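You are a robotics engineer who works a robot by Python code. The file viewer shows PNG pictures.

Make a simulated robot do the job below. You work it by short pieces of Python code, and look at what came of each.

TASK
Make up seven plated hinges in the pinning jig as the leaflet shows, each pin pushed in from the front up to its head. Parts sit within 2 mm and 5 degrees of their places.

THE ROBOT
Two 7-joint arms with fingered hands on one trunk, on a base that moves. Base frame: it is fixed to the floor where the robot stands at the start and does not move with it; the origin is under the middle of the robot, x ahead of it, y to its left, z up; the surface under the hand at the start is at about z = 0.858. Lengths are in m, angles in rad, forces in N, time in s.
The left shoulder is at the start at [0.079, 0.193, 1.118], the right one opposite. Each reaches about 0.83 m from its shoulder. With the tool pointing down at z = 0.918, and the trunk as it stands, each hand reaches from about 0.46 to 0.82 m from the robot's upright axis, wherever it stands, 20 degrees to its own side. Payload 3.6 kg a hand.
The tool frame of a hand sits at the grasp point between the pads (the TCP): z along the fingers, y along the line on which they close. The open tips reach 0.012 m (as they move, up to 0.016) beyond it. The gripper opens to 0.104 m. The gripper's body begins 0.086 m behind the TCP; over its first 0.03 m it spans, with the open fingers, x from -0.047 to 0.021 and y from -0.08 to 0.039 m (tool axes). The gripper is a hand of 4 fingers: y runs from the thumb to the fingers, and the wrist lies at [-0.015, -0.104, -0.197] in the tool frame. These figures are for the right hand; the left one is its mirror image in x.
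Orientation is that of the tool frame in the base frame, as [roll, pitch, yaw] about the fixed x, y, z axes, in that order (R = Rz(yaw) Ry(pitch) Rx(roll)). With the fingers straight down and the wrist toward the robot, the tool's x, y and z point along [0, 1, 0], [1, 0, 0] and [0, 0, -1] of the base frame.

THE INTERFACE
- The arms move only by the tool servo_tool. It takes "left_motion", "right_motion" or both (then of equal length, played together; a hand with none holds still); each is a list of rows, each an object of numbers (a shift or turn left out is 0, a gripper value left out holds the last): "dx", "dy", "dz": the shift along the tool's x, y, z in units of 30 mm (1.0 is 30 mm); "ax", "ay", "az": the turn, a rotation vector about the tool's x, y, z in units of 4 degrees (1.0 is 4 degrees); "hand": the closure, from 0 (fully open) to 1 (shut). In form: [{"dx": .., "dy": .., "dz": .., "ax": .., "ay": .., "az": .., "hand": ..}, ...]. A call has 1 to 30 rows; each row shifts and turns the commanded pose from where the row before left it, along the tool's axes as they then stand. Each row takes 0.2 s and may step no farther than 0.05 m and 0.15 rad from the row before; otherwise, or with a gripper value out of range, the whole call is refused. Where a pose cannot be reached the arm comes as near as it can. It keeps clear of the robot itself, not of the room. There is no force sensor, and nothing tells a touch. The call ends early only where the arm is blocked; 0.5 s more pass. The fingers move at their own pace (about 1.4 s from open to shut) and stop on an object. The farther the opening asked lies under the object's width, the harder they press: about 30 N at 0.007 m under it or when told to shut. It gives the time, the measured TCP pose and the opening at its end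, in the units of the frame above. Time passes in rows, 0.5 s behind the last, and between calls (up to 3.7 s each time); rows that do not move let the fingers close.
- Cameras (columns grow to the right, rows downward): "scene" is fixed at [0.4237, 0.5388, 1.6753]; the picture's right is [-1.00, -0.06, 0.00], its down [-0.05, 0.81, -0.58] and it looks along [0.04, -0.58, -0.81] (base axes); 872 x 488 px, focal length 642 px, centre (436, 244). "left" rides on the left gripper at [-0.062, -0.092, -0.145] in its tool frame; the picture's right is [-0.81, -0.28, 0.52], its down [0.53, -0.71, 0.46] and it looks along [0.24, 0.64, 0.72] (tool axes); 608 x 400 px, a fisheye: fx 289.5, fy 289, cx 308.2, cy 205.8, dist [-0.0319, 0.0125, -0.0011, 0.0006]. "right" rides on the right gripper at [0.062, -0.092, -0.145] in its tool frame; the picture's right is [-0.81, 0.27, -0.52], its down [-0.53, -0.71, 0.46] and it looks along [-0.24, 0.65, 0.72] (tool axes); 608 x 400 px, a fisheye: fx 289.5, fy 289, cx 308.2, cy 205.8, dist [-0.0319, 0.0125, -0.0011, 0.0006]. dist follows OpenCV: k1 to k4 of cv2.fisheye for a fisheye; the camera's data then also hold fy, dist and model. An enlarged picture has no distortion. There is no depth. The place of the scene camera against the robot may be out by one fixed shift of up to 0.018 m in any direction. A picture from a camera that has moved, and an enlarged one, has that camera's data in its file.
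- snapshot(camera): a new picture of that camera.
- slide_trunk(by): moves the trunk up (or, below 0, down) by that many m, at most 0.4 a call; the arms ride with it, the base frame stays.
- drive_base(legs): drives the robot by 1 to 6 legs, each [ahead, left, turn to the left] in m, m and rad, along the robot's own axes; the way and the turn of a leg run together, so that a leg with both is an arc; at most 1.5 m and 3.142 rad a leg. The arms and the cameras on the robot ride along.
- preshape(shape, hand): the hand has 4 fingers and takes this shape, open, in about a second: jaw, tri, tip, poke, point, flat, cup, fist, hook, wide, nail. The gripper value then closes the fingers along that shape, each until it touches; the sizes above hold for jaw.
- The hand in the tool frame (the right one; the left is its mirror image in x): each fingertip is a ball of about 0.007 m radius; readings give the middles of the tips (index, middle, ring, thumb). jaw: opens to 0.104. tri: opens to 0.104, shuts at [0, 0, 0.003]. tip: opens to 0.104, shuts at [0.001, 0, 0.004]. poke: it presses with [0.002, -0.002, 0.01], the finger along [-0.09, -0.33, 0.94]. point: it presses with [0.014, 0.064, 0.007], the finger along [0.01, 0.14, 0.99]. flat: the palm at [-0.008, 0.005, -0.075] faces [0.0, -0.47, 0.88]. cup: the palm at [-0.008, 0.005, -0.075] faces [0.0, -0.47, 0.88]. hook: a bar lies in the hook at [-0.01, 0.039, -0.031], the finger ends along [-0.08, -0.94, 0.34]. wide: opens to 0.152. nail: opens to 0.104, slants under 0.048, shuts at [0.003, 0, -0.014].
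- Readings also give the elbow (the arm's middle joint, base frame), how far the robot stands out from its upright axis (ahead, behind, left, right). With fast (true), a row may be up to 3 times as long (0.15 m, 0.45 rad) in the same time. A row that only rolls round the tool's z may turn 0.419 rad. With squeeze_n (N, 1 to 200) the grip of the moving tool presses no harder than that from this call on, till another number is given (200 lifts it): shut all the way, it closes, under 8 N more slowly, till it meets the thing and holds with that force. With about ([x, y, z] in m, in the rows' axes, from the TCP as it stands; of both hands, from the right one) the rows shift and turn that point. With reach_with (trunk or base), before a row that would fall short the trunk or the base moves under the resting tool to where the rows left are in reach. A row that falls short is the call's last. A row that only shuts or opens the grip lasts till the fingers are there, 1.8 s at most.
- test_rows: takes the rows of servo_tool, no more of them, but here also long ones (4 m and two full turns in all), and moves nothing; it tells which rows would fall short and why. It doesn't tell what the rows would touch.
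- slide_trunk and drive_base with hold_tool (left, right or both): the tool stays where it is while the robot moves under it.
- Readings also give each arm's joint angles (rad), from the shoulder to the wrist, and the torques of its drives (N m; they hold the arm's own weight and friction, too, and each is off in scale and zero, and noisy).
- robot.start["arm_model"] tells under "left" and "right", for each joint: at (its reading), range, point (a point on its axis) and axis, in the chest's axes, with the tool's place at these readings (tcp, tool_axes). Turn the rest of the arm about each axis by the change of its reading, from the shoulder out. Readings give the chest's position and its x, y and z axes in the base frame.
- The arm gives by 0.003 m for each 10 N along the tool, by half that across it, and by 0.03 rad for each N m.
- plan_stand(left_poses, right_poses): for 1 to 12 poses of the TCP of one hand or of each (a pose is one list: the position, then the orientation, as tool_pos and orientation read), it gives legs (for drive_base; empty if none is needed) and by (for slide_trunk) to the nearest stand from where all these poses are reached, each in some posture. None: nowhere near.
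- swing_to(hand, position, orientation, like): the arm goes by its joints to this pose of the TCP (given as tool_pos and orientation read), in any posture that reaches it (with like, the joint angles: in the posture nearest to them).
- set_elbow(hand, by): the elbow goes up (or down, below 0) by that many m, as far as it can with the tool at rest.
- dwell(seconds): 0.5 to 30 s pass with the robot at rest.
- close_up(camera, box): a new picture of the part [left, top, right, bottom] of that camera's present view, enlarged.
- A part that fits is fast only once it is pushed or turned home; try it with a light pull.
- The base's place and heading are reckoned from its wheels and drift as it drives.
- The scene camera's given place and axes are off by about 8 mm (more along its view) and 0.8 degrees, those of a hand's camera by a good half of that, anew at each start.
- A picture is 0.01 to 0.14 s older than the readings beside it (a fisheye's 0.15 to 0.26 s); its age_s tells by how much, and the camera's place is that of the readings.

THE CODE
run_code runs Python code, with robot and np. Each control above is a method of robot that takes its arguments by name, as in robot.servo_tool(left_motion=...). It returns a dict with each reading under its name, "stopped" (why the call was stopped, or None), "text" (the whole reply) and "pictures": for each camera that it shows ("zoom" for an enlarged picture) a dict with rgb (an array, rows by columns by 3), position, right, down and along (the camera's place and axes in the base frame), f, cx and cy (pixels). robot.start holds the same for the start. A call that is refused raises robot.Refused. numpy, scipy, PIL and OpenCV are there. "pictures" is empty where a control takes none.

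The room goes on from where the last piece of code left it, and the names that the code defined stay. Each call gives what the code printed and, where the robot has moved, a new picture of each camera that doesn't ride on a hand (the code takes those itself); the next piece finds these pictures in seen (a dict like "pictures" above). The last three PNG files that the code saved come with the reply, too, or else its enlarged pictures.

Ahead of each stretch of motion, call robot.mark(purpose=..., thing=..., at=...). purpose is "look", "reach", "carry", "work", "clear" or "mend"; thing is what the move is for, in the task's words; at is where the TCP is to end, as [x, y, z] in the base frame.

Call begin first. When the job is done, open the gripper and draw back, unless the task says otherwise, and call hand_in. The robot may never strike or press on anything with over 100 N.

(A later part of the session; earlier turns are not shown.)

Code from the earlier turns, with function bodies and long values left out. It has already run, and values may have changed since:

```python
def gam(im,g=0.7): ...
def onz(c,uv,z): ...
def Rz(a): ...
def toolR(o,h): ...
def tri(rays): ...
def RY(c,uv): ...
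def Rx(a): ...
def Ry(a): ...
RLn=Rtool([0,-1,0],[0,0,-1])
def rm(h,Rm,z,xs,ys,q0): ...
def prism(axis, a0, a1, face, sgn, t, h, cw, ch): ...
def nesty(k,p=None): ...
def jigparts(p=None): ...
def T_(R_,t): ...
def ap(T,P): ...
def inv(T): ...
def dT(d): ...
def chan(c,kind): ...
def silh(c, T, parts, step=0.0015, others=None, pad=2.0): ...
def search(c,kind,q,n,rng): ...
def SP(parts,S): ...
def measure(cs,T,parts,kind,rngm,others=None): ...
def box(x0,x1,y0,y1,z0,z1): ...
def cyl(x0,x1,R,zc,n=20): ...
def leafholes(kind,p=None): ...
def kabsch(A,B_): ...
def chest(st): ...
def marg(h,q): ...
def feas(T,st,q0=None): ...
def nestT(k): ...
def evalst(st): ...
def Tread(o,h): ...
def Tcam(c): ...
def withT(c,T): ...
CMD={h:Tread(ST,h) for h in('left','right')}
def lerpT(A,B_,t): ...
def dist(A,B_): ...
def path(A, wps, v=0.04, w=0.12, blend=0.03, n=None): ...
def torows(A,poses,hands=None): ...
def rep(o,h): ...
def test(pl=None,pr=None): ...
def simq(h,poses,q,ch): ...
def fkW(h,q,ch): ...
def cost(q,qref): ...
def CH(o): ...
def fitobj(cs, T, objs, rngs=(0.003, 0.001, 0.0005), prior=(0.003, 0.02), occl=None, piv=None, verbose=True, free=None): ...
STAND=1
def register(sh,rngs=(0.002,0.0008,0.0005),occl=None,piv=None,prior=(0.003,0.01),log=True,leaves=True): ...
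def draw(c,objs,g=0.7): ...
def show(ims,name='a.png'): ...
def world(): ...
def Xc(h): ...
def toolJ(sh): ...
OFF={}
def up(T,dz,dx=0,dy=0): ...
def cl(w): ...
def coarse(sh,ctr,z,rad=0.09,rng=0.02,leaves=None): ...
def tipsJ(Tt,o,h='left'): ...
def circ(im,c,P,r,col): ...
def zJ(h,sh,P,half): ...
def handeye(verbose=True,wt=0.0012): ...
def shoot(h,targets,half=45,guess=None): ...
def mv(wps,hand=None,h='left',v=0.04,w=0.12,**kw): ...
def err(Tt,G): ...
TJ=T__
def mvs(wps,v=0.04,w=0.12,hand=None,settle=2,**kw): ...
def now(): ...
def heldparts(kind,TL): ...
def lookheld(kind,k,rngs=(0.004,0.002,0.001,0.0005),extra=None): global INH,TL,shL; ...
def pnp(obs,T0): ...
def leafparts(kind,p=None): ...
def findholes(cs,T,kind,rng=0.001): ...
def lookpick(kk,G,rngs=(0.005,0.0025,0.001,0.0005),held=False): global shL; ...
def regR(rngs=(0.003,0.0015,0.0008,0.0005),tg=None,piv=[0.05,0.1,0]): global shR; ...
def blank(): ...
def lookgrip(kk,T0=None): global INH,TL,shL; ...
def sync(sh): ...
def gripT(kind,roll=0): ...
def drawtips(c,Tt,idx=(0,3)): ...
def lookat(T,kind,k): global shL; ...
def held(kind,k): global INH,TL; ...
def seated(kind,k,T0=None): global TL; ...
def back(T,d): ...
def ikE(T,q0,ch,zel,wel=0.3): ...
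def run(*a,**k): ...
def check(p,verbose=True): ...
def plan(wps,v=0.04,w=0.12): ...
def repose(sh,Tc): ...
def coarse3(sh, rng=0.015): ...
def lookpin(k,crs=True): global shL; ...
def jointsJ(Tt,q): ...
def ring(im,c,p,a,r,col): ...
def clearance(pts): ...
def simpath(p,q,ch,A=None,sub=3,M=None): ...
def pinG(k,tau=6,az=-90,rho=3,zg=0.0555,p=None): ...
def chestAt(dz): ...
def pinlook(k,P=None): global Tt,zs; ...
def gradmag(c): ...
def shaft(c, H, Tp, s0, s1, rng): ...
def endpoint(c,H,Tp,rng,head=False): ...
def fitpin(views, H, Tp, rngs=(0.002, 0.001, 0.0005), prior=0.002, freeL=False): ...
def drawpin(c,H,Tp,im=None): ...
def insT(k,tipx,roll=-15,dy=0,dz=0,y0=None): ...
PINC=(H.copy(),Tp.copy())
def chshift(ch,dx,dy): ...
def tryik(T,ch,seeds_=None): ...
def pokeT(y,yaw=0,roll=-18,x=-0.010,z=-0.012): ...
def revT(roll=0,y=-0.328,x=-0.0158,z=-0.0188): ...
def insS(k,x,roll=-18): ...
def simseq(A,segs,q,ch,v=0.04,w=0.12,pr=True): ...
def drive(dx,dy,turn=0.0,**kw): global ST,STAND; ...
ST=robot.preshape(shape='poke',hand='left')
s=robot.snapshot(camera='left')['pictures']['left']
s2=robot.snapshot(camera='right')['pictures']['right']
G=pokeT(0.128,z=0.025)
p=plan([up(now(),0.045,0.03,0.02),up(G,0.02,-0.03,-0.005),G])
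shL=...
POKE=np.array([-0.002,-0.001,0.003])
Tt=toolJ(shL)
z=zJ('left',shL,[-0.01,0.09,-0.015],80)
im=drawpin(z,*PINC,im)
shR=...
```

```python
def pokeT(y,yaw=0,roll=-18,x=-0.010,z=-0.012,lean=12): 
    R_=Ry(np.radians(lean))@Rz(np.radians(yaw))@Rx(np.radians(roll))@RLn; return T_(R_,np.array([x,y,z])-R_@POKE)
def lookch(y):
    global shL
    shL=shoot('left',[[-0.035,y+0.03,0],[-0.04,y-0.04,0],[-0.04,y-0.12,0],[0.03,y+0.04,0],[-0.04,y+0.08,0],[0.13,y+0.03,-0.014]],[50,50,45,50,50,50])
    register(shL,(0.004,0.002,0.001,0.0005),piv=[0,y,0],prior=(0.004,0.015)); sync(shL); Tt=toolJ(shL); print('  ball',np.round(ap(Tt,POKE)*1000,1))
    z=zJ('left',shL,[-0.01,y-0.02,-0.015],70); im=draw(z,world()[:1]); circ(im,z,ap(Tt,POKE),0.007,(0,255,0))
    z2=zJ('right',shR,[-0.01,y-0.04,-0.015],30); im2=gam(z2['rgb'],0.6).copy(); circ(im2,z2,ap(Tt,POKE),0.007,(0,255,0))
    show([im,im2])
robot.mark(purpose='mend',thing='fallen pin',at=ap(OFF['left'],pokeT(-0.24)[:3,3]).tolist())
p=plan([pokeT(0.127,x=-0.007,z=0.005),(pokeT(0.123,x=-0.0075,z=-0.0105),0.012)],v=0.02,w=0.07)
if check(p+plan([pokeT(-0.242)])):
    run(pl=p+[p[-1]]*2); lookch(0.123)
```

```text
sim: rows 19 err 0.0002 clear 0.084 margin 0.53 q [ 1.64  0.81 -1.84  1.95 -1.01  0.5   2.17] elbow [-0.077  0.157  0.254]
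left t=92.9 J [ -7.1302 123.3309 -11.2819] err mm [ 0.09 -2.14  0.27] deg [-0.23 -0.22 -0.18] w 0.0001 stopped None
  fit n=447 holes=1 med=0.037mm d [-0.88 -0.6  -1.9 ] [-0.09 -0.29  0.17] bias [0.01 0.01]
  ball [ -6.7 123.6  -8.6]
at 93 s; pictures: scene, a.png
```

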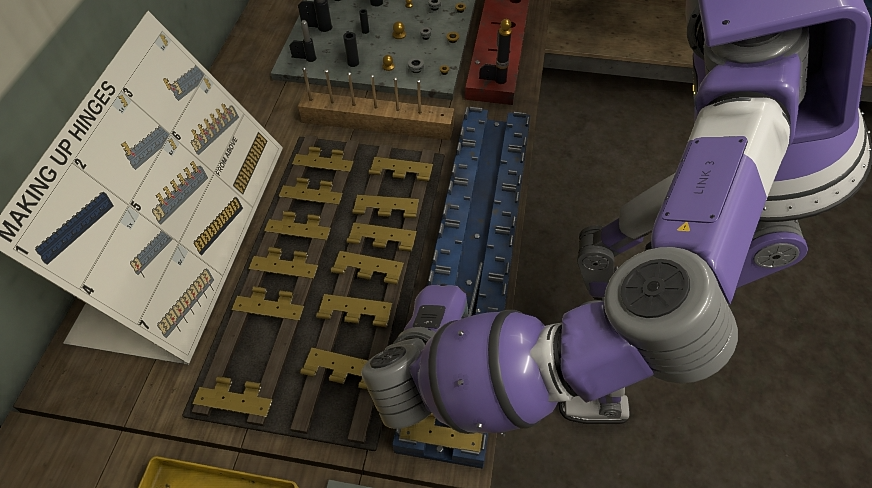

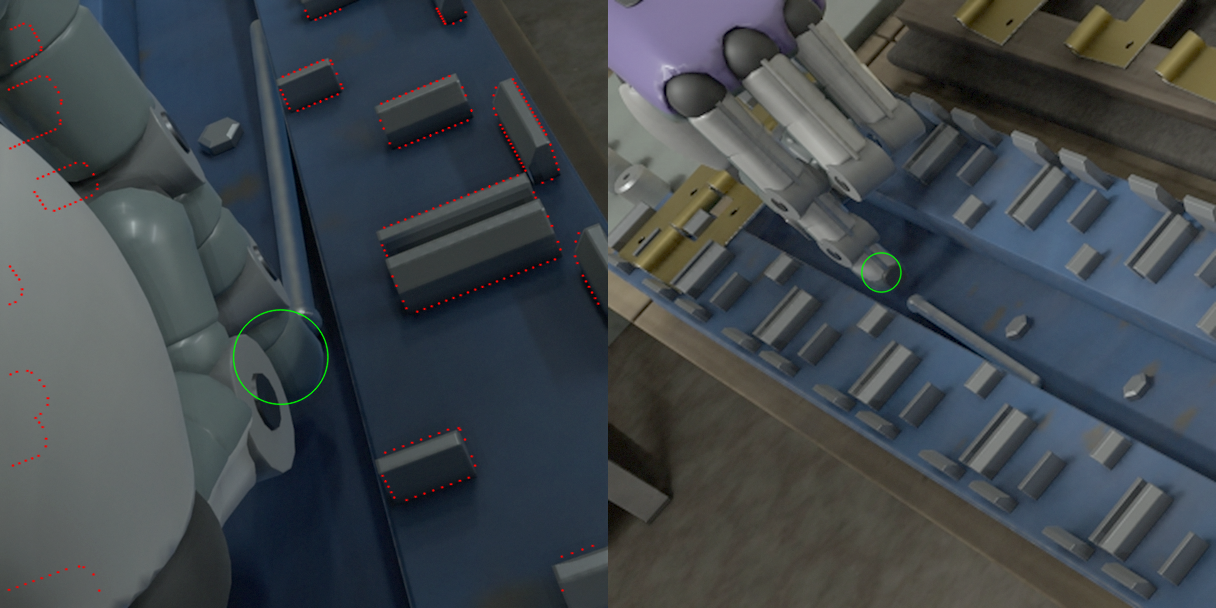

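```python
mvs([pokeT(0.118,x=-0.008,z=-0.012),pokeT(0.10,x=-0.0095),(pokeT(0.03,x=-0.0095),0.016)],v=0.008); lookch(0.03)
```

```text
left t=95.4 J [ -9.6133  31.1925 -15.4469] err mm [ 0.06 -0.64 -0.17] deg [-0.11 -0.    0.05] w 0.0001 stopped None
  fit n=428 holes=1 med=0.028mm d [-0.96 -2.08  1.13] [-0.05  0.12 -0.32] bias [0.02 0.03]
  ball [ -8.5  32.  -13.1]
at 95 s; pictures: scene, a.png
```

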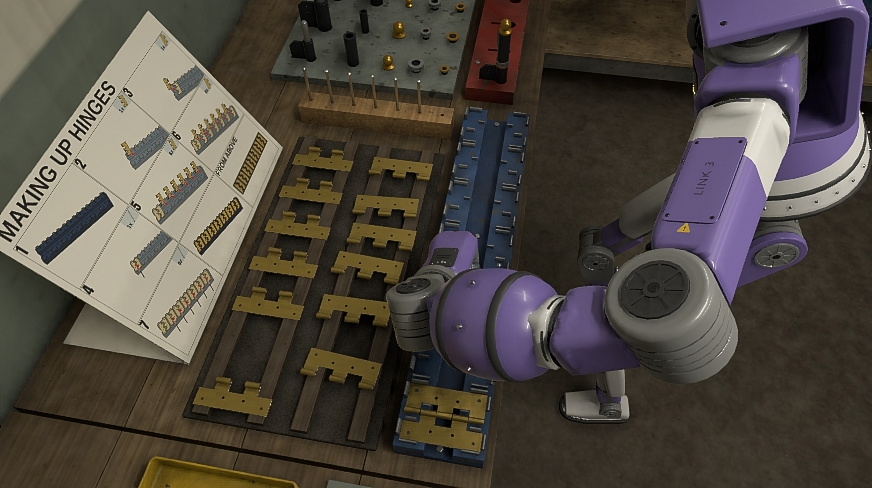

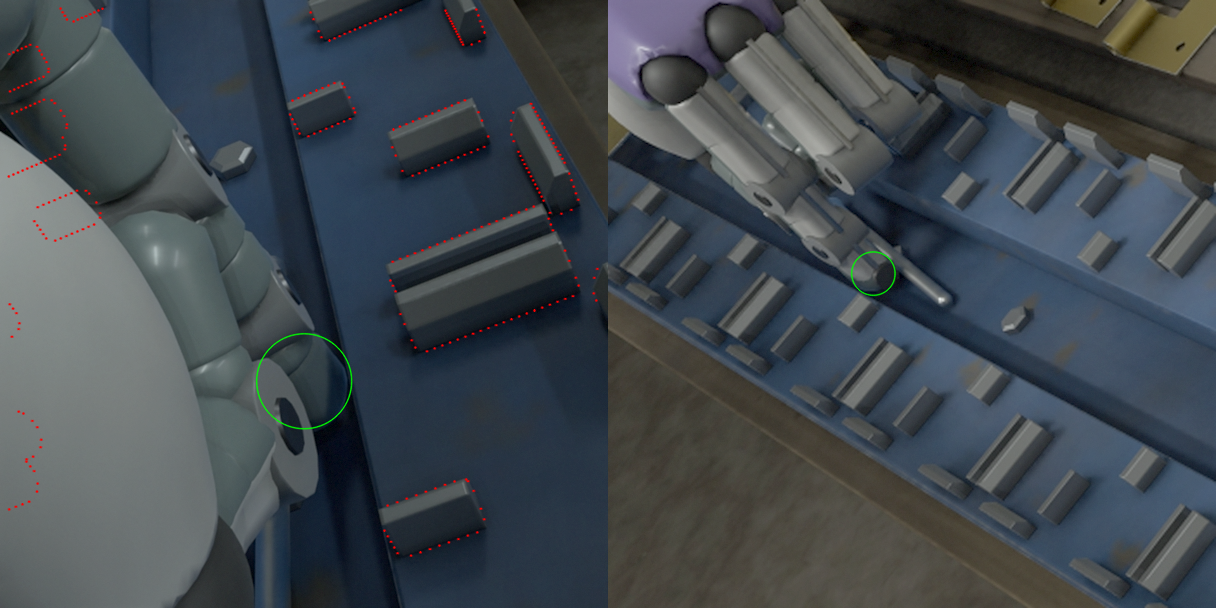

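```python
robot.mark(purpose='mend',thing='fallen pin',at=ap(OFF['left'],pokeT(0.135,x=0,z=0.015)[:3,3]).tolist())
mvs([pokeT(0.04,x=-0.008,z=0.008),pokeT(0.135,x=0.0,z=0.015,lean=0)],v=0.03)
lookch(0.135)
zs=[zJ('left',shL,[0,0.065,-0.018],60),zJ('right',shR,[0,0.055,-0.018],22)]
show([gam(z['rgb'],0.55) for z in zs])
```

```text
left t=97.2 J [ -3.8955 135.3491  13.7345] err mm [-2.03  0.9   0.18] deg [0.14 0.22 0.02] w 0.0001 stopped None
  fit n=535 holes=6 med=0.036mm d [1.35 1.5  0.8 ] [-0.16 -0.06 -0.05] bias [0.05 0.03]
  ball [ -1.3 133.5  14.2]
at 97 s; pictures: scene, a.png
```

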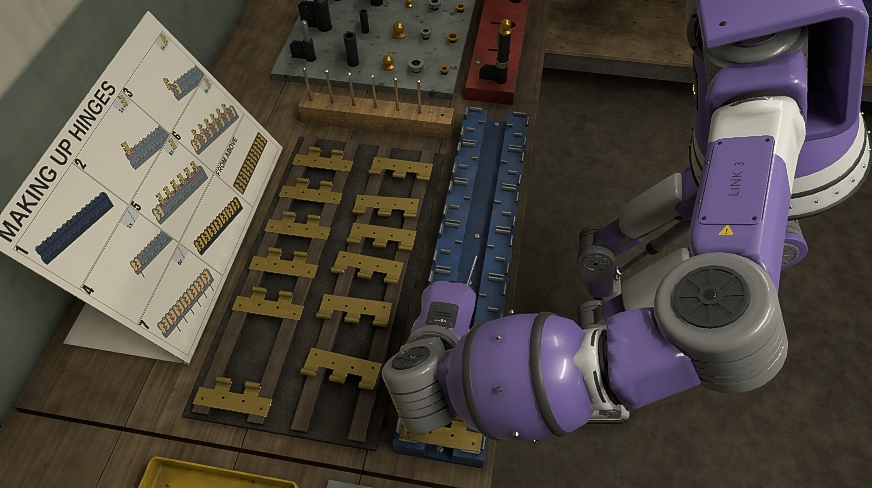

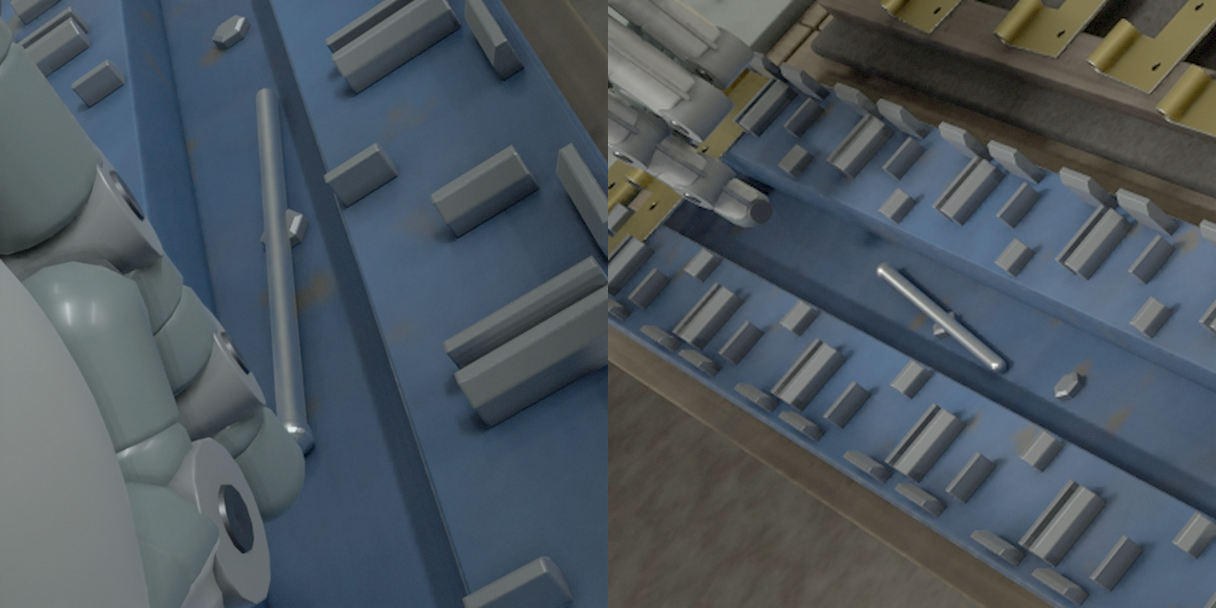

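```python
H=tri([RY(zs[0],(296,437)),RY(zs[1],(883-608,270))]); Tp=tri([RY(zs[0],(264,92)),RY(zs[1],(1000-608,367))]); print(H,Tp)
H=np.array(H[0] if isinstance(H,tuple) else H); Tp=np.array(Tp[0] if isinstance(Tp,tuple) else Tp)
H,Tp=fitpin([(zs[0],[(0.006,0.098)],True,True),(zs[1],[(0.006,0.098)],True,True)],H,Tp)
print(np.round(H*1000,1),np.round(Tp*1000,1)); show([drawpin(z,H,Tp) for z in zs])
```

```text
(array([ 0.0062,  0.0971, -0.0177]), [np.float64(0.00021157522994172704), np.float64(0.00021157522994173173)]) (array([-0.0046, -0.0055, -0.0189]), [np.float64(0.00017950403136435752), np.float64(0.00017950403136435684)])
  pin fit n=44 ends=3 med=0.023 len=100.70 dH [ 0.66 -0.81 -0.64] dT [ 0.12  1.77 -0.17]
[  6.9  96.3 -18.4] [ -4.5  -3.7 -19.1]
at 97 s; pictures: a.png
```

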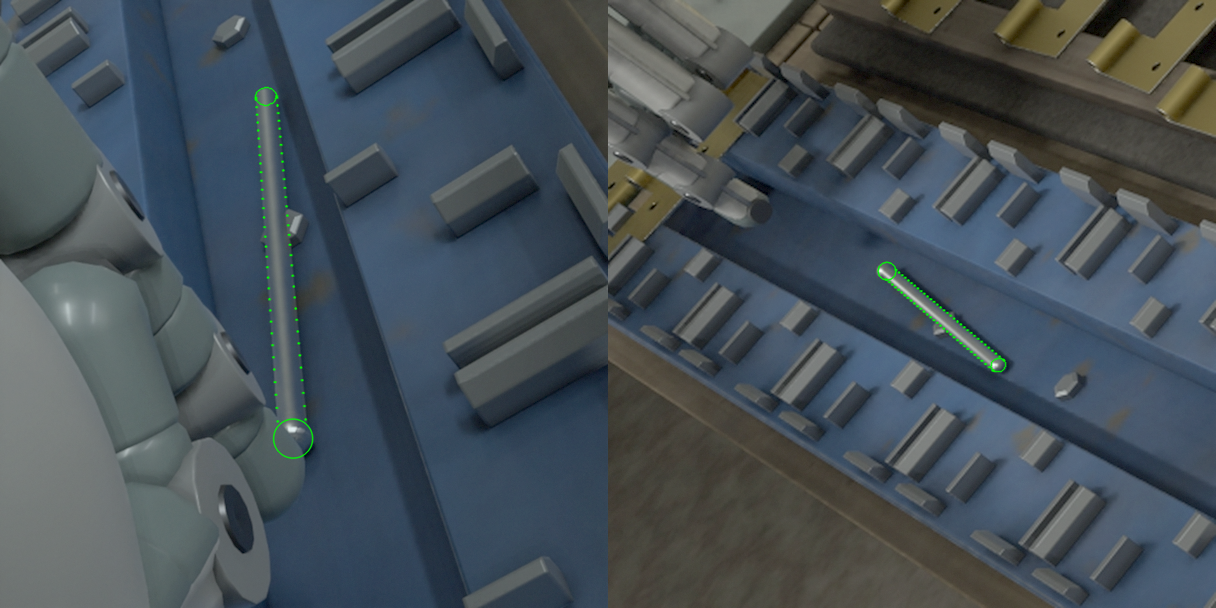

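```python
robot.mark(purpose='mend',thing='fallen pin',at=ap(OFF['left'],pokeT(-0.24,x=0.011)[:3,3]).tolist())
P=lambda x,y,z=-0.0128,yaw=0: pokeT(y,x=x,z=z,lean=-7,yaw=yaw)
p=plan([P(-0.002,0.110,0.0),(P(-0.002,0.107,-0.0115),0.01)],v=0.02,w=0.07)
if check(p+plan([P(0.011,-0.245)])):
    run(pl=p+[p[-1]]*2); lookch(0.107)
```

```text
sim: rows 17 err 0.0002 clear 0.096 margin 0.42 q [ 1.85  0.79 -2.12  2.09 -1.42  0.14  2.37] elbow [-0.061  0.155  0.293]
left t=98.7 J [ -4.0156 108.1992 -14.0153] err mm [-1.07  0.09 -2.1 ] deg [ 0.2  -0.12  0.14] w 0.0001 stopped None
  fit n=683 holes=6 med=0.054mm d [-0.46 -1.6   0.2 ] [-0.   -0.14 -0.02] bias [0.03 0.06]
  ball [ -1.6 108.6 -11.7]
at 99 s; pictures: scene, a.png
```

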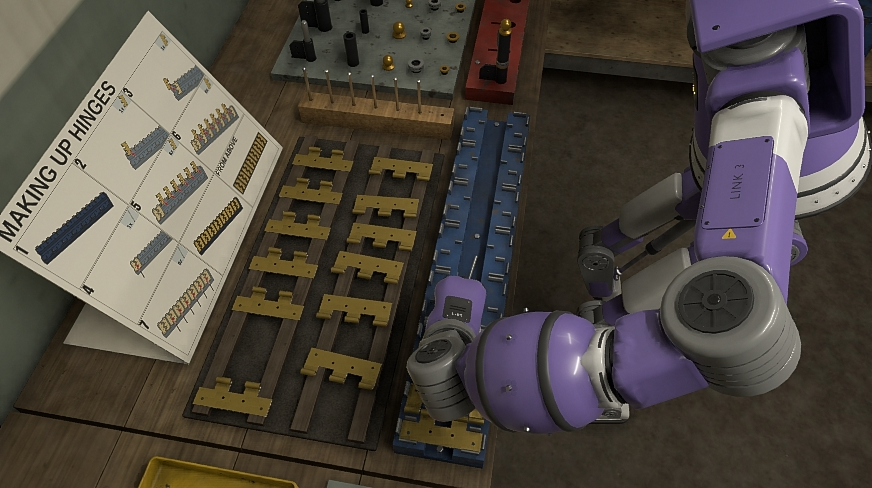

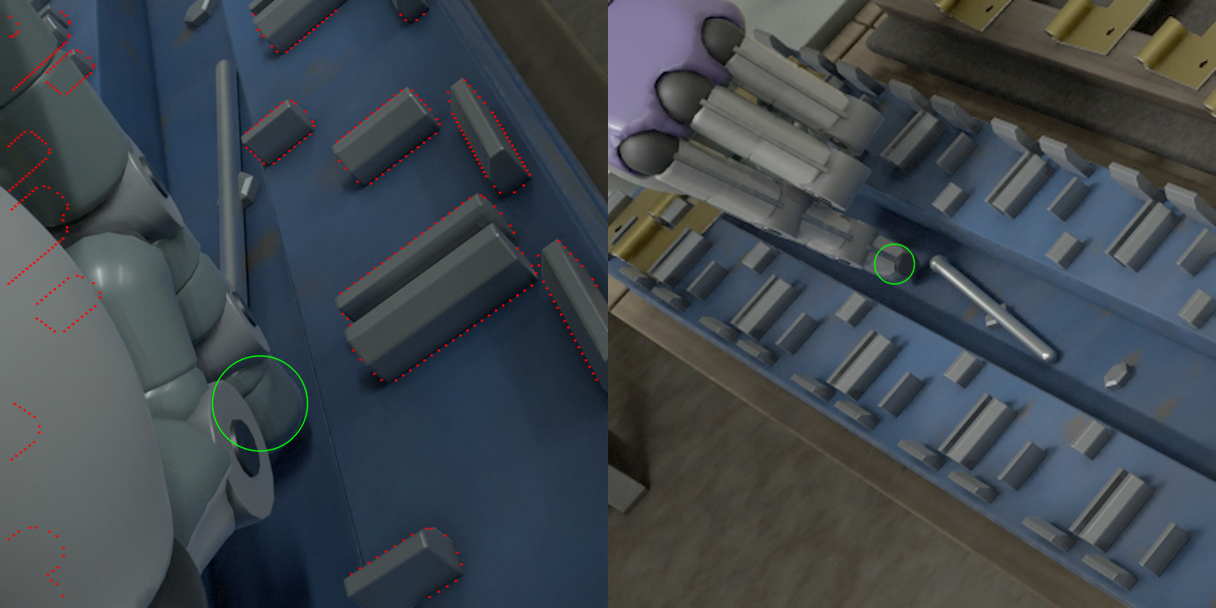

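```python
mvs([P(0.0,0.1035),P(0.009,0.1022),P(0.0118,0.096),(P(0.0118,0.06),0.012)],v=0.0045); lookch(0.06)
```

```text
left t=101.4 J [  9.1095  61.6257 -12.8244] err mm [-1.03  2.14  0.18] deg [0.22 0.02 0.17] w 0.0001 stopped None
  fit n=825 holes=7 med=0.046mm d [ 0.7  -0.75 -0.36] [-0.13  0.17  0.01] bias [0.05 0.04]
  ball [ 11.1  60.8 -12.4]
at 101 s; pictures: scene, a.png
```

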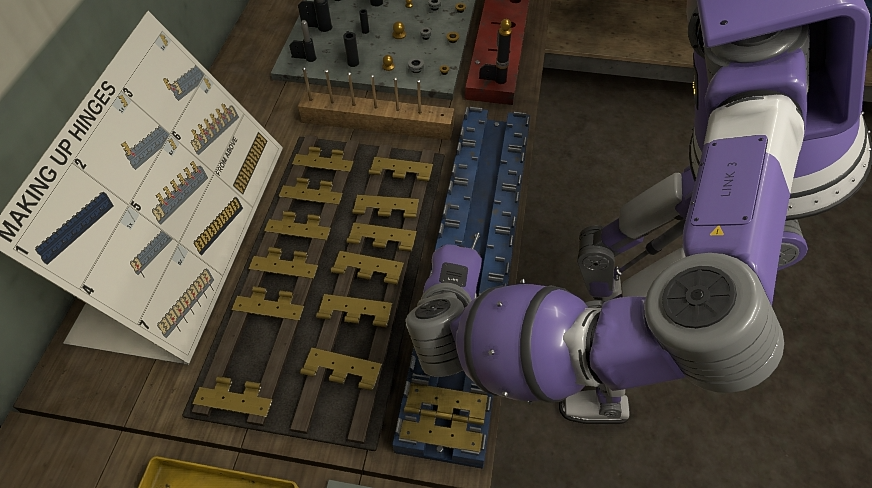

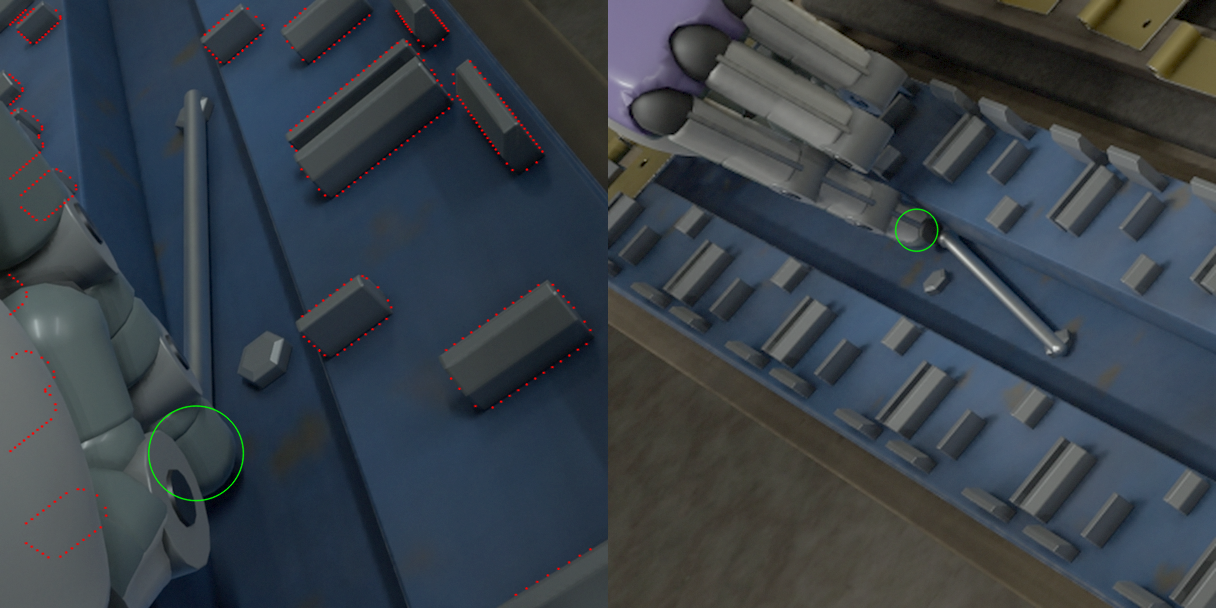

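```python
p=plan([P(0.0115,-0.085,z=-0.0122,yaw=-10)],v=0.022)
if check(p): run(pl=p+[p[-1]]*2); lookch(-0.085)
```

```text
sim: rows 9 err 0.0001 clear 0.095 margin 0.61 q [ 1.63  1.19 -1.79  1.9  -0.76  0.77  1.38] elbow [-0.166  0.227  0.286]
left t=104.1 J [  9.1291 -86.7264 -10.5971] err mm [-1.55 -0.05  1.81] deg [ 0.01 -0.01 -0.07] w 0.0001 stopped None
  fit n=700 holes=8 med=0.058mm d [-0.33 -2.   -2.59] [0.28 0.02 0.16] bias [0.05 0.04]
  ball [ 11.8 -83.1  -9.6]
at 104 s; pictures: scene, a.png
```

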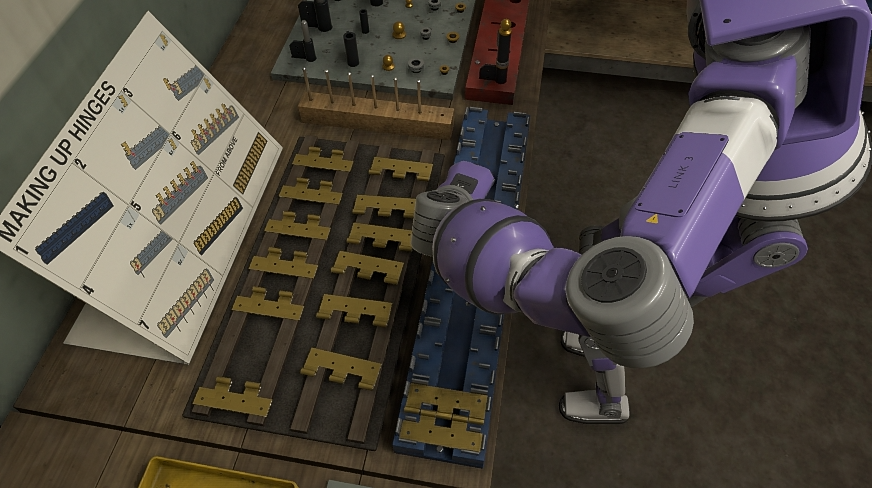

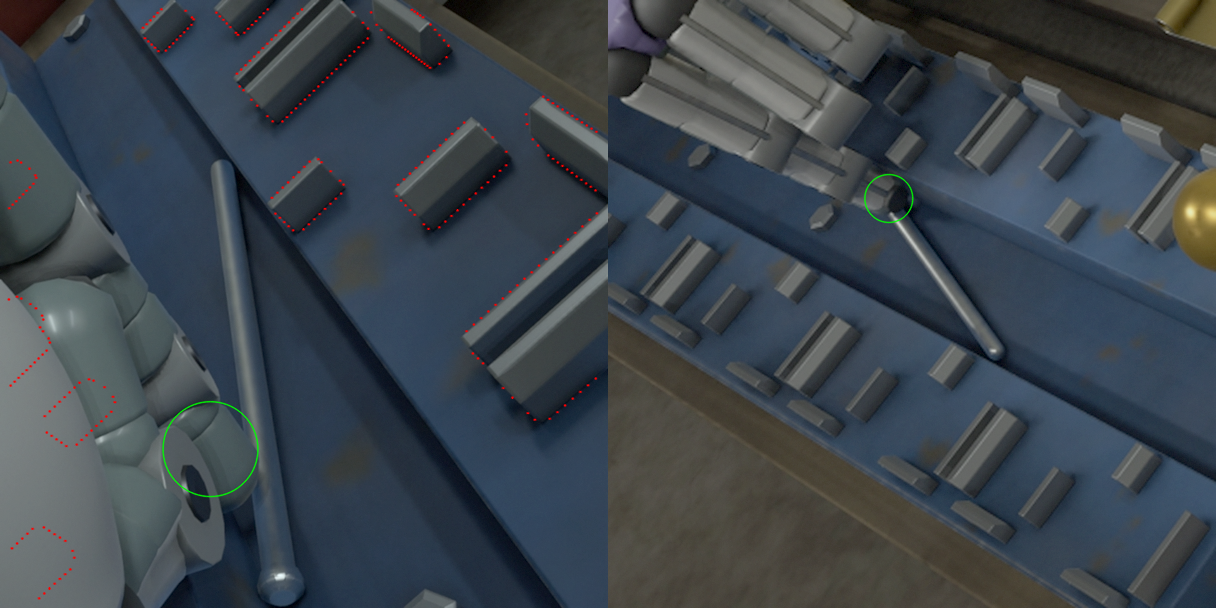

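```python
zl=zJ('left',shL,[-0.01,-0.085-0.02,-0.015],70); zr=zJ('right',shR,[-0.01,-0.085-0.04,-0.015],30)
H=onz(zl,np.array([281.,585]),-0.0182); Tp=onz(zl,np.array([220.,165]),-0.019); print(H,Tp)
zs=[zJ('left',shL,(H+Tp)/2+[0,0.01,0],90),zr]
H,Tp=fitpin([(zs[0],[(0.006,0.098)],True,True),(zs[1],[(0.04,0.098)],False,True)],H,Tp)
print(np.round(H*1000,1),np.round(Tp*1000,1)); show([drawpin(z,H,Tp) for z in zs])
```

```text
[ 0.0142 -0.062  -0.0182] [-0.0122 -0.1609 -0.019 ]
  pin fit n=37 ends=3 med=0.019 len=100.69 dH [ 0.37 -1.2  -0.84] dT [ 0.18  0.53 -0.17]
[ 14.5 -63.2 -19. ] [ -12.  -160.4  -19.2]
at 104 s; pictures: a.png
```

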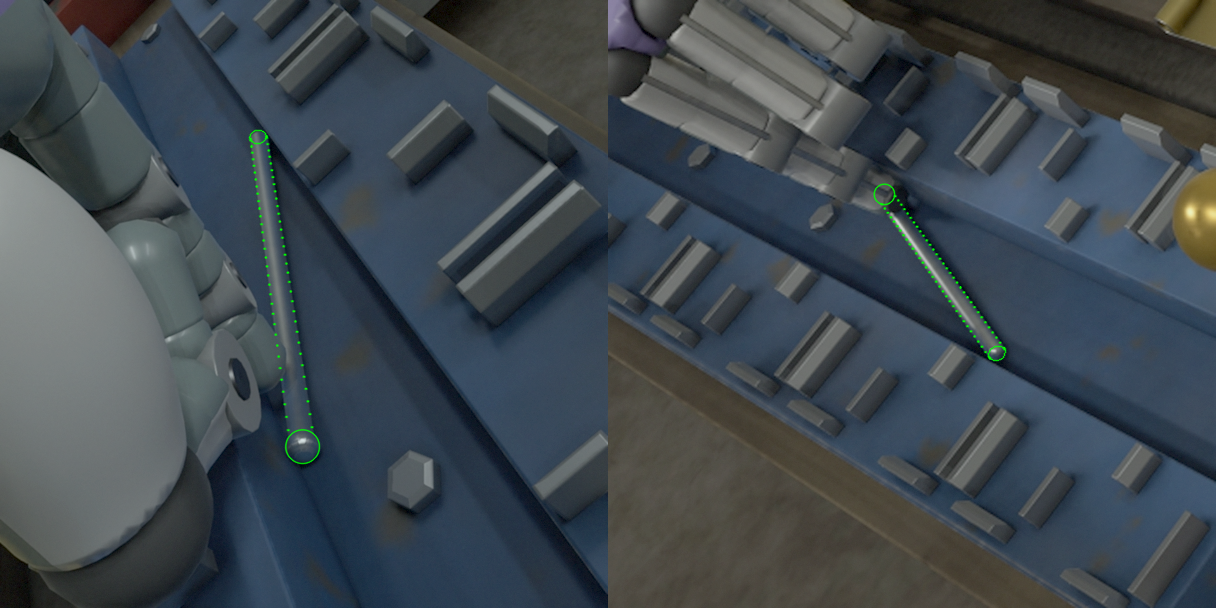

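```python
mvs([P(0.011,-0.082,z=-0.004,yaw=-10),P(0.011,-0.052,z=-0.004,yaw=-10),(P(0.0112,-0.050,z=-0.0145,yaw=-10),0.008),(P(0.0115,-0.075,z=-0.0148,yaw=-10),0.008),(P(0.0115,-0.13,z=-0.015,yaw=-12),0.016)],v=0.014); lookch(-0.13)
```

```text
left t=107.2 J [   6.064  -133.6085  -17.2778] err mm [-4.32  0.39  0.62] deg [ 0.16 -0.12  0.29] w 0.0001 stopped None
  fit n=508 holes=5 med=0.044mm d [ 2.13 -1.41  0.67] [-0.13  0.03 -0.37] bias [0.05 0.03]
  ball [   9.4 -128.5  -15.7]
at 107 s; pictures: scene, a.png
```

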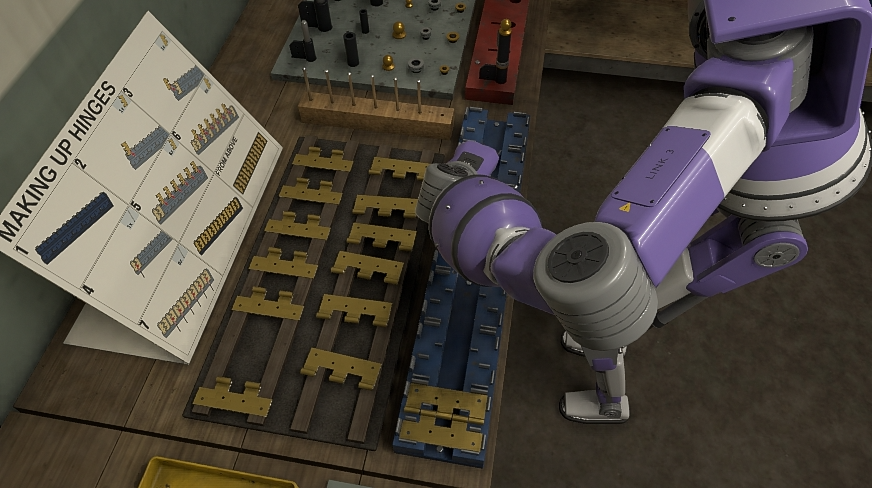

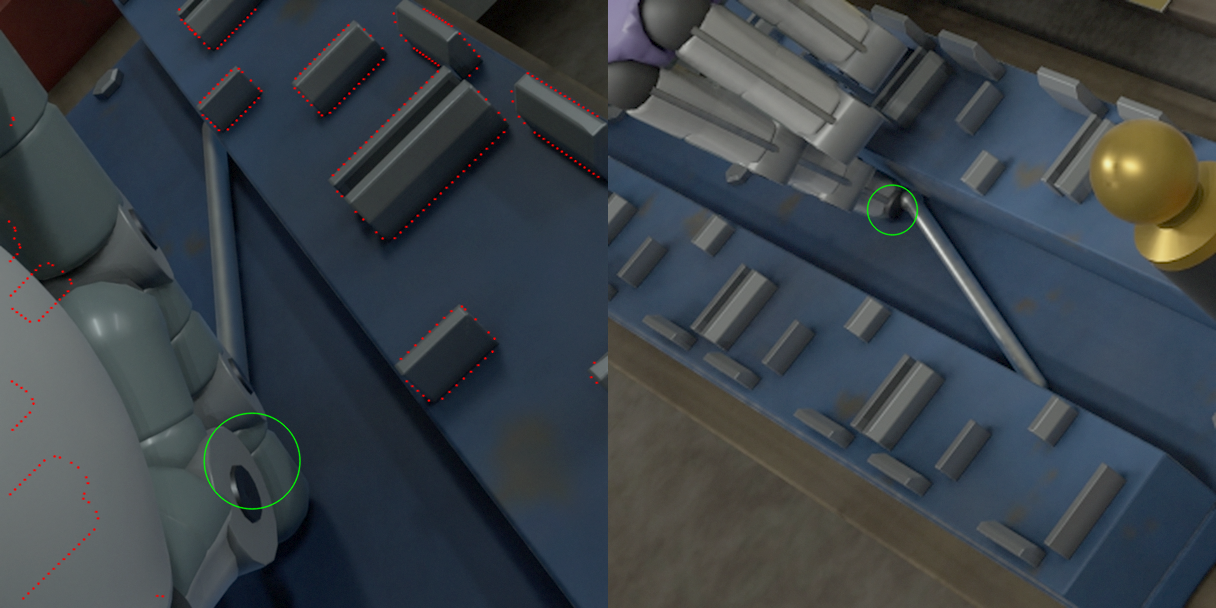

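```python
print(ST['left_fingertips'][0])
mvs([P(0.0105,-0.14,z=-0.0138,yaw=-12),P(0.0108,-0.205,z=-0.0138,yaw=-15)],v=0.016); lookch(-0.205); print(ST['left_fingertips'][0],tipsJ(toolJ(shL),ST)[0]*1000)
```

```text
[-0.0039, -0.0068, -0.0004]
left t=109.5 J [   9.2448 -207.3545  -16.4191] err mm [-1.9   3.   -0.38] deg [0.03 0.14 0.09] w 0.0001 stopped None
  fit n=200 holes=1 med=0.027mm d [-2.1  -3.86  0.86] [ 0.06 -0.19  0.4 ] bias [0.04 0.01]
  ball [  12.9 -201.2  -14.7]
[-0.0019, 0.0023, 0.0042] [  12.0633 -204.6583  -14.9227]
at 109 s; pictures: scene, a.png
```

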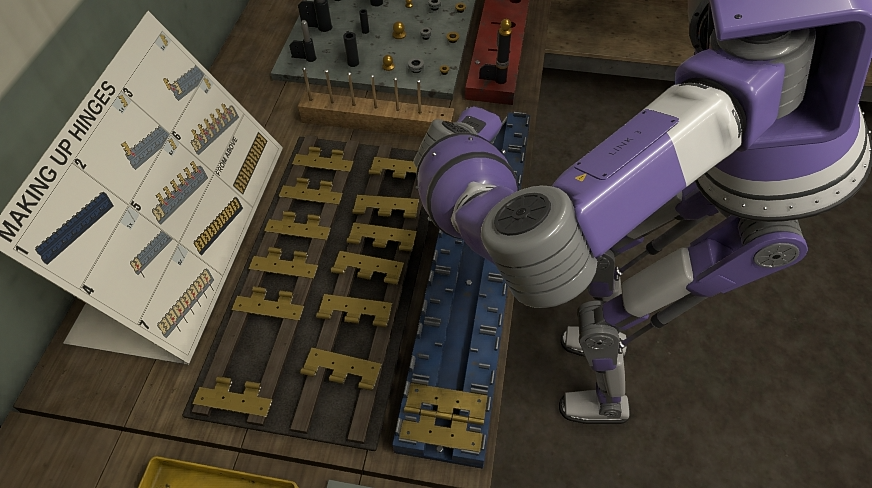

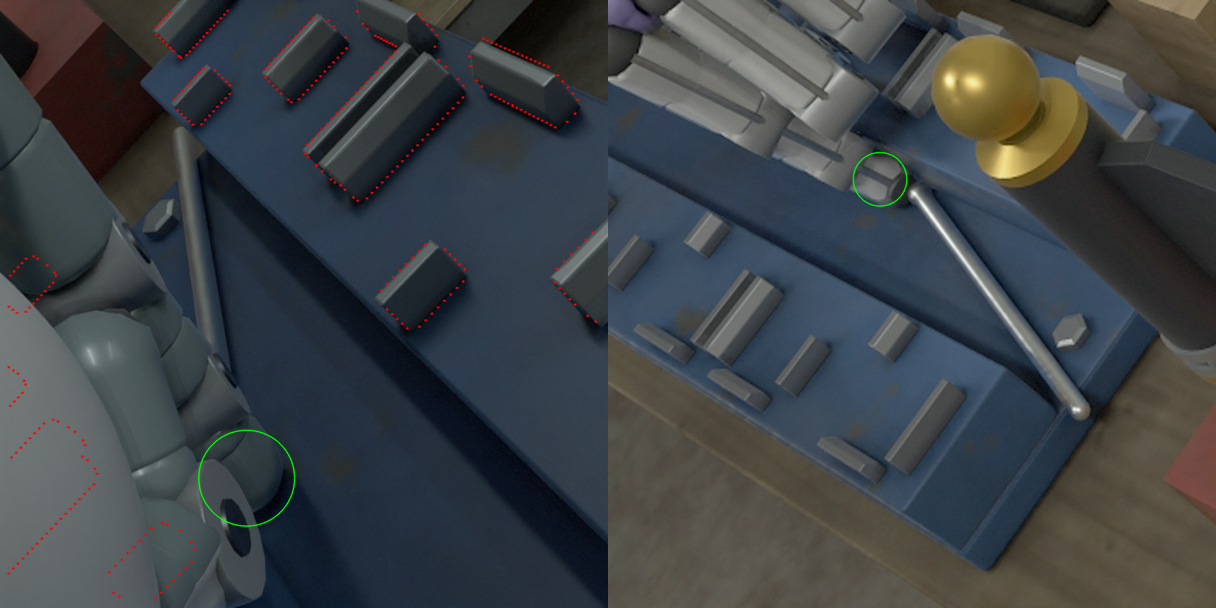

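```python
zr=zJ('right',shR,[-0.01,-0.205-0.04,-0.015],30)
H=onz(zr,np.array([917-608.,194]),-0.0187); Tp=onz(zr,np.array([1080-608.,410]),-0.0193); print(H,Tp)
zs=[zJ('left',shL,(H+Tp)/2,60),zJ('right',shR,(H+Tp)/2+[0,-0.02,0],30)]
H,Tp=fitpin([(zs[0],[(0.035,0.098)],False,True),(zs[1],[(0.006,0.098)],True,True)],H,Tp)
print(np.round(H*1000,1),np.round(Tp*1000,1))
ims=[drawpin(z,H,Tp) for z in zs]
for im,z in zip(ims,zs):
    for x in np.arange(-0.056,0.057,0.004):
        for zz in (0,-0.0215,-0.032): circ(im,z,np.array([x,-0.301,zz]),0.0003,(255,0,0))
show(ims)
```

```text
[ 0.0144 -0.2125 -0.0187] [-0.015  -0.3094 -0.0193]
  pin fit n=37 ends=2 med=0.016 len=100.70 dH [ 0.54 -0.93 -0.63] dT [-0.3  -0.17 -0.66]
[  14.9 -213.5  -19.3] [ -15.3 -309.5  -20. ]
at 109 s; pictures: a.png
```

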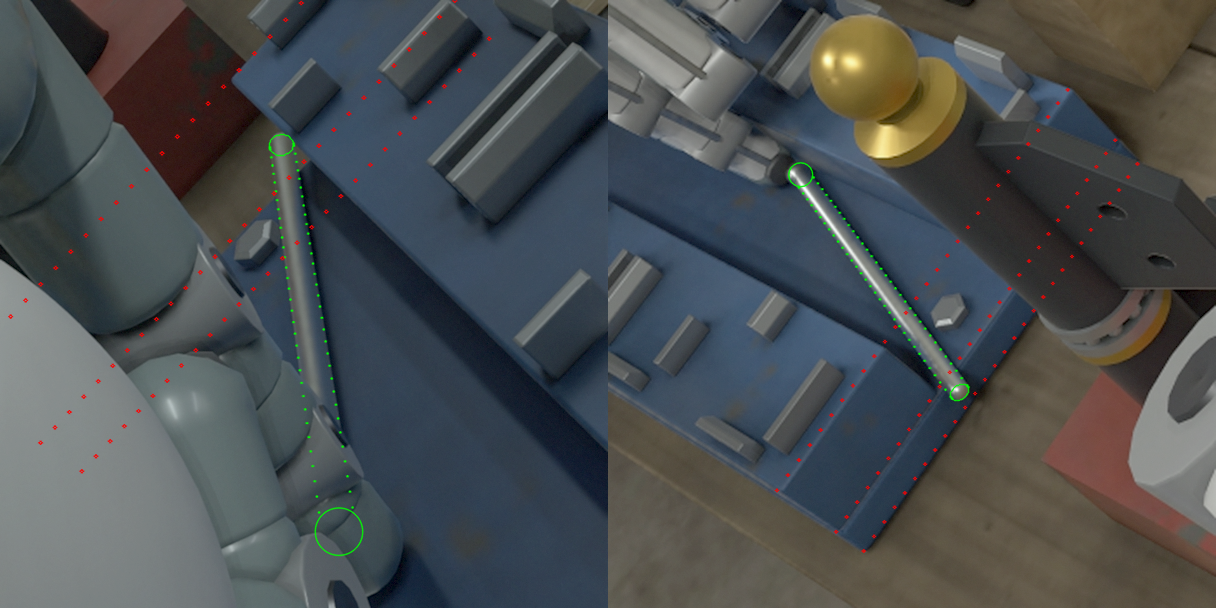

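```python
Q=lambda x,y,z=-0.0138,lean=0: pokeT(y,x=x,z=z,lean=lean,yaw=-15)
p=plan([Q(0.010,-0.203,-0.004,-7),Q(0.010,-0.260,-0.004,-5),(Q(0.0098,-0.262,-0.0125,-5),0.008)],v=0.02)
if check(p):
    run(pl=p+[p[-1]]*2)
    def lookend(y):
        global shL
        shL=shoot('left',[[-0.035,y+0.03,0],[-0.038,y-0.02,0],[0.03,y+0.06,0],[-0.04,y+0.08,0],[0.13,y+0.12,-0.014],[-0.04,-0.28,0]],[55,55,55,55,50,50])
        register(shL,(0.004,0.002,0.001,0.0005),piv=[0,y,0],prior=(0.004,0.01)); sync(shL); Tt=toolJ(shL); print('  ball',np.round(ap(Tt,POKE)*1000,1),'tip read',np.round(tipsJ(Tt,ST)[0]*1000,1))
        global zs
        zs=[zJ('left',shL,[-0.01,y-0.03,-0.015],75),zJ('right',shR,[-0.01,-0.29,-0.015],32)]; ims=[gam(z['rgb'],0.6).copy() for z in zs]
        for im,z in zip(ims,zs): circ(im,z,ap(Tt,POKE),0.007,(0,255,0))
        show(ims)
    lookend(-0.262)
```

```text
sim: rows 7 err 0.0000 clear 0.094 margin 0.56 q [ 1.73  0.66 -1.92  1.9  -0.99  0.47  1.87] elbow [-0.041  0.134  0.27 ]
left t=111.5 J [   7.4794 -269.2052  -14.7297] err mm [-1.01  1.78 -0.79] deg [-0.26  0.02  0.09] w 0.0001 stopped None
  fit n=126 holes=0 med=0.058mm d [-1.51  0.93 -0.5 ] [ 0.44  0.08 -0.05] bias [ 0. -0.]
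  ball [  11.3 -263.   -12. ] tip read [  10.2 -264.2  -11.6]
at 112 s; pictures: scene, a.png
```

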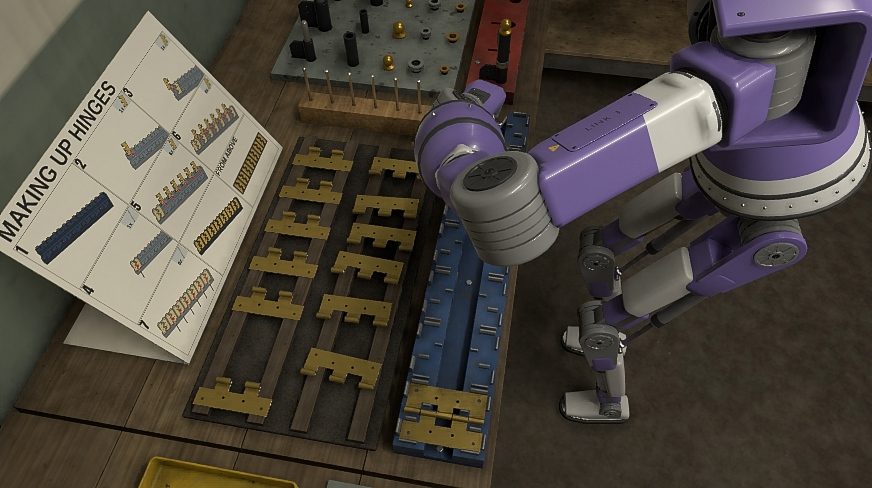

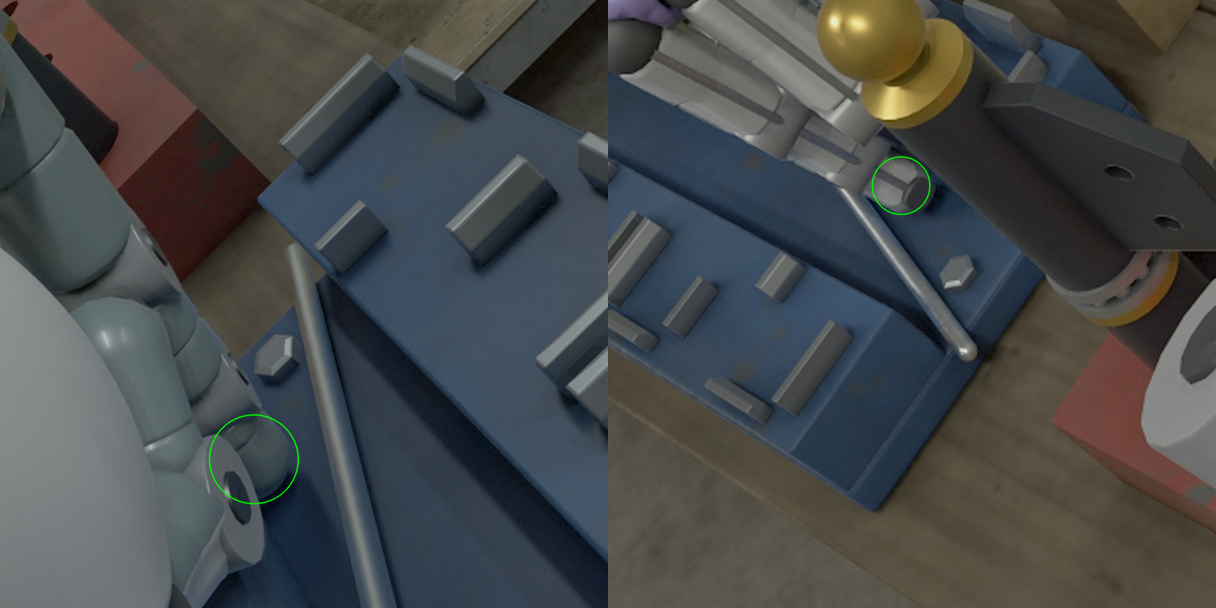

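```python
mvs([Q(0.007,-0.260,-0.0135,-3),Q(-0.0085,-0.259,-0.0135,8),(Q(-0.006,-0.255,-0.004,9),0.01),(Q(-0.0085,-0.198,-0.004,12),0.02),(Q(-0.0095,-0.196,-0.0115,12),0.008)],v=0.0035,w=0.06); lookend(-0.196)
```

```text
left t=114.6 J [ -11.1596 -203.4539  -14.3755] err mm [ 0.25  0.43 -0.91] deg [ 0.28 -0.06  0.24] w 0.0001 stopped None
  fit n=249 holes=2 med=0.033mm d [-0.42  1.81 -0.01] [-0.38  0.11 -0.23] bias [ 0.06 -0.01]
  ball [  -9.1 -197.8  -11.5] tip read [ -10.  -199.   -10.9]
at 115 s; pictures: scene, a.png
```

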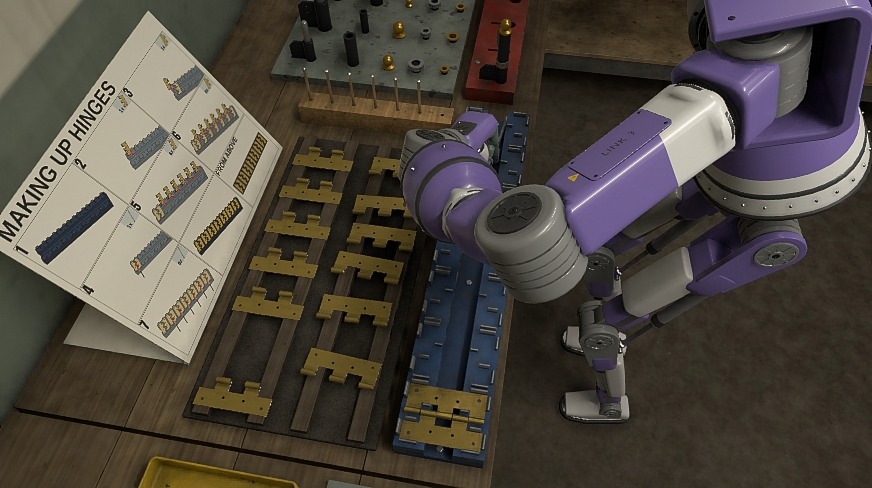

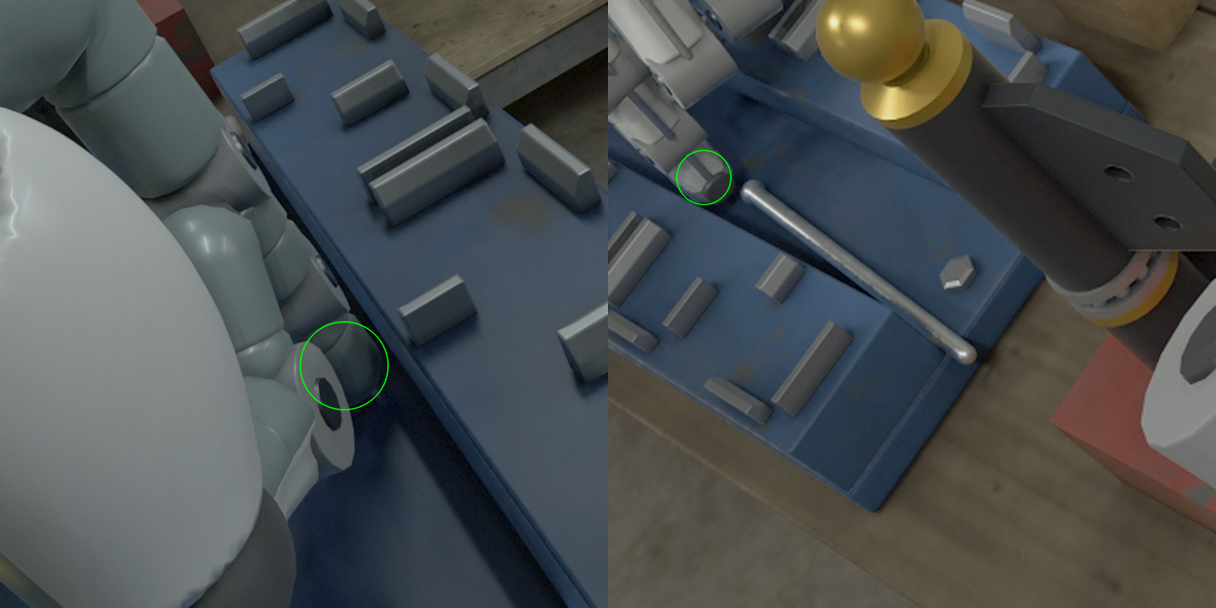

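```python
zr=zs[1]
H=onz(zr,np.array([751-608.,192]),-0.0193); Tp=onz(zr,np.array([966-608.,354]),-0.020); print(H*1000,Tp*1000,np.linalg.norm(H-Tp))
print(onz(zr,np.array([894-608.,311]),0)*1000, onz(zr,np.array([945-608.,350]),-0.022)*1000)
zl=zJ('left',shL,[-0.01,-0.25,-0.015],40)
show([drawpin(zl,H,Tp),drawpin(zr,H,Tp)])
```

```text
[  -5.5327 -207.1799  -19.3   ] [ -16.0381 -307.9024  -20.    ] 0.1012713019453187
[ -18.038  -301.9334    0.    ] [ -17.2329 -299.1627  -22.    ]
at 115 s; pictures: a.png
```

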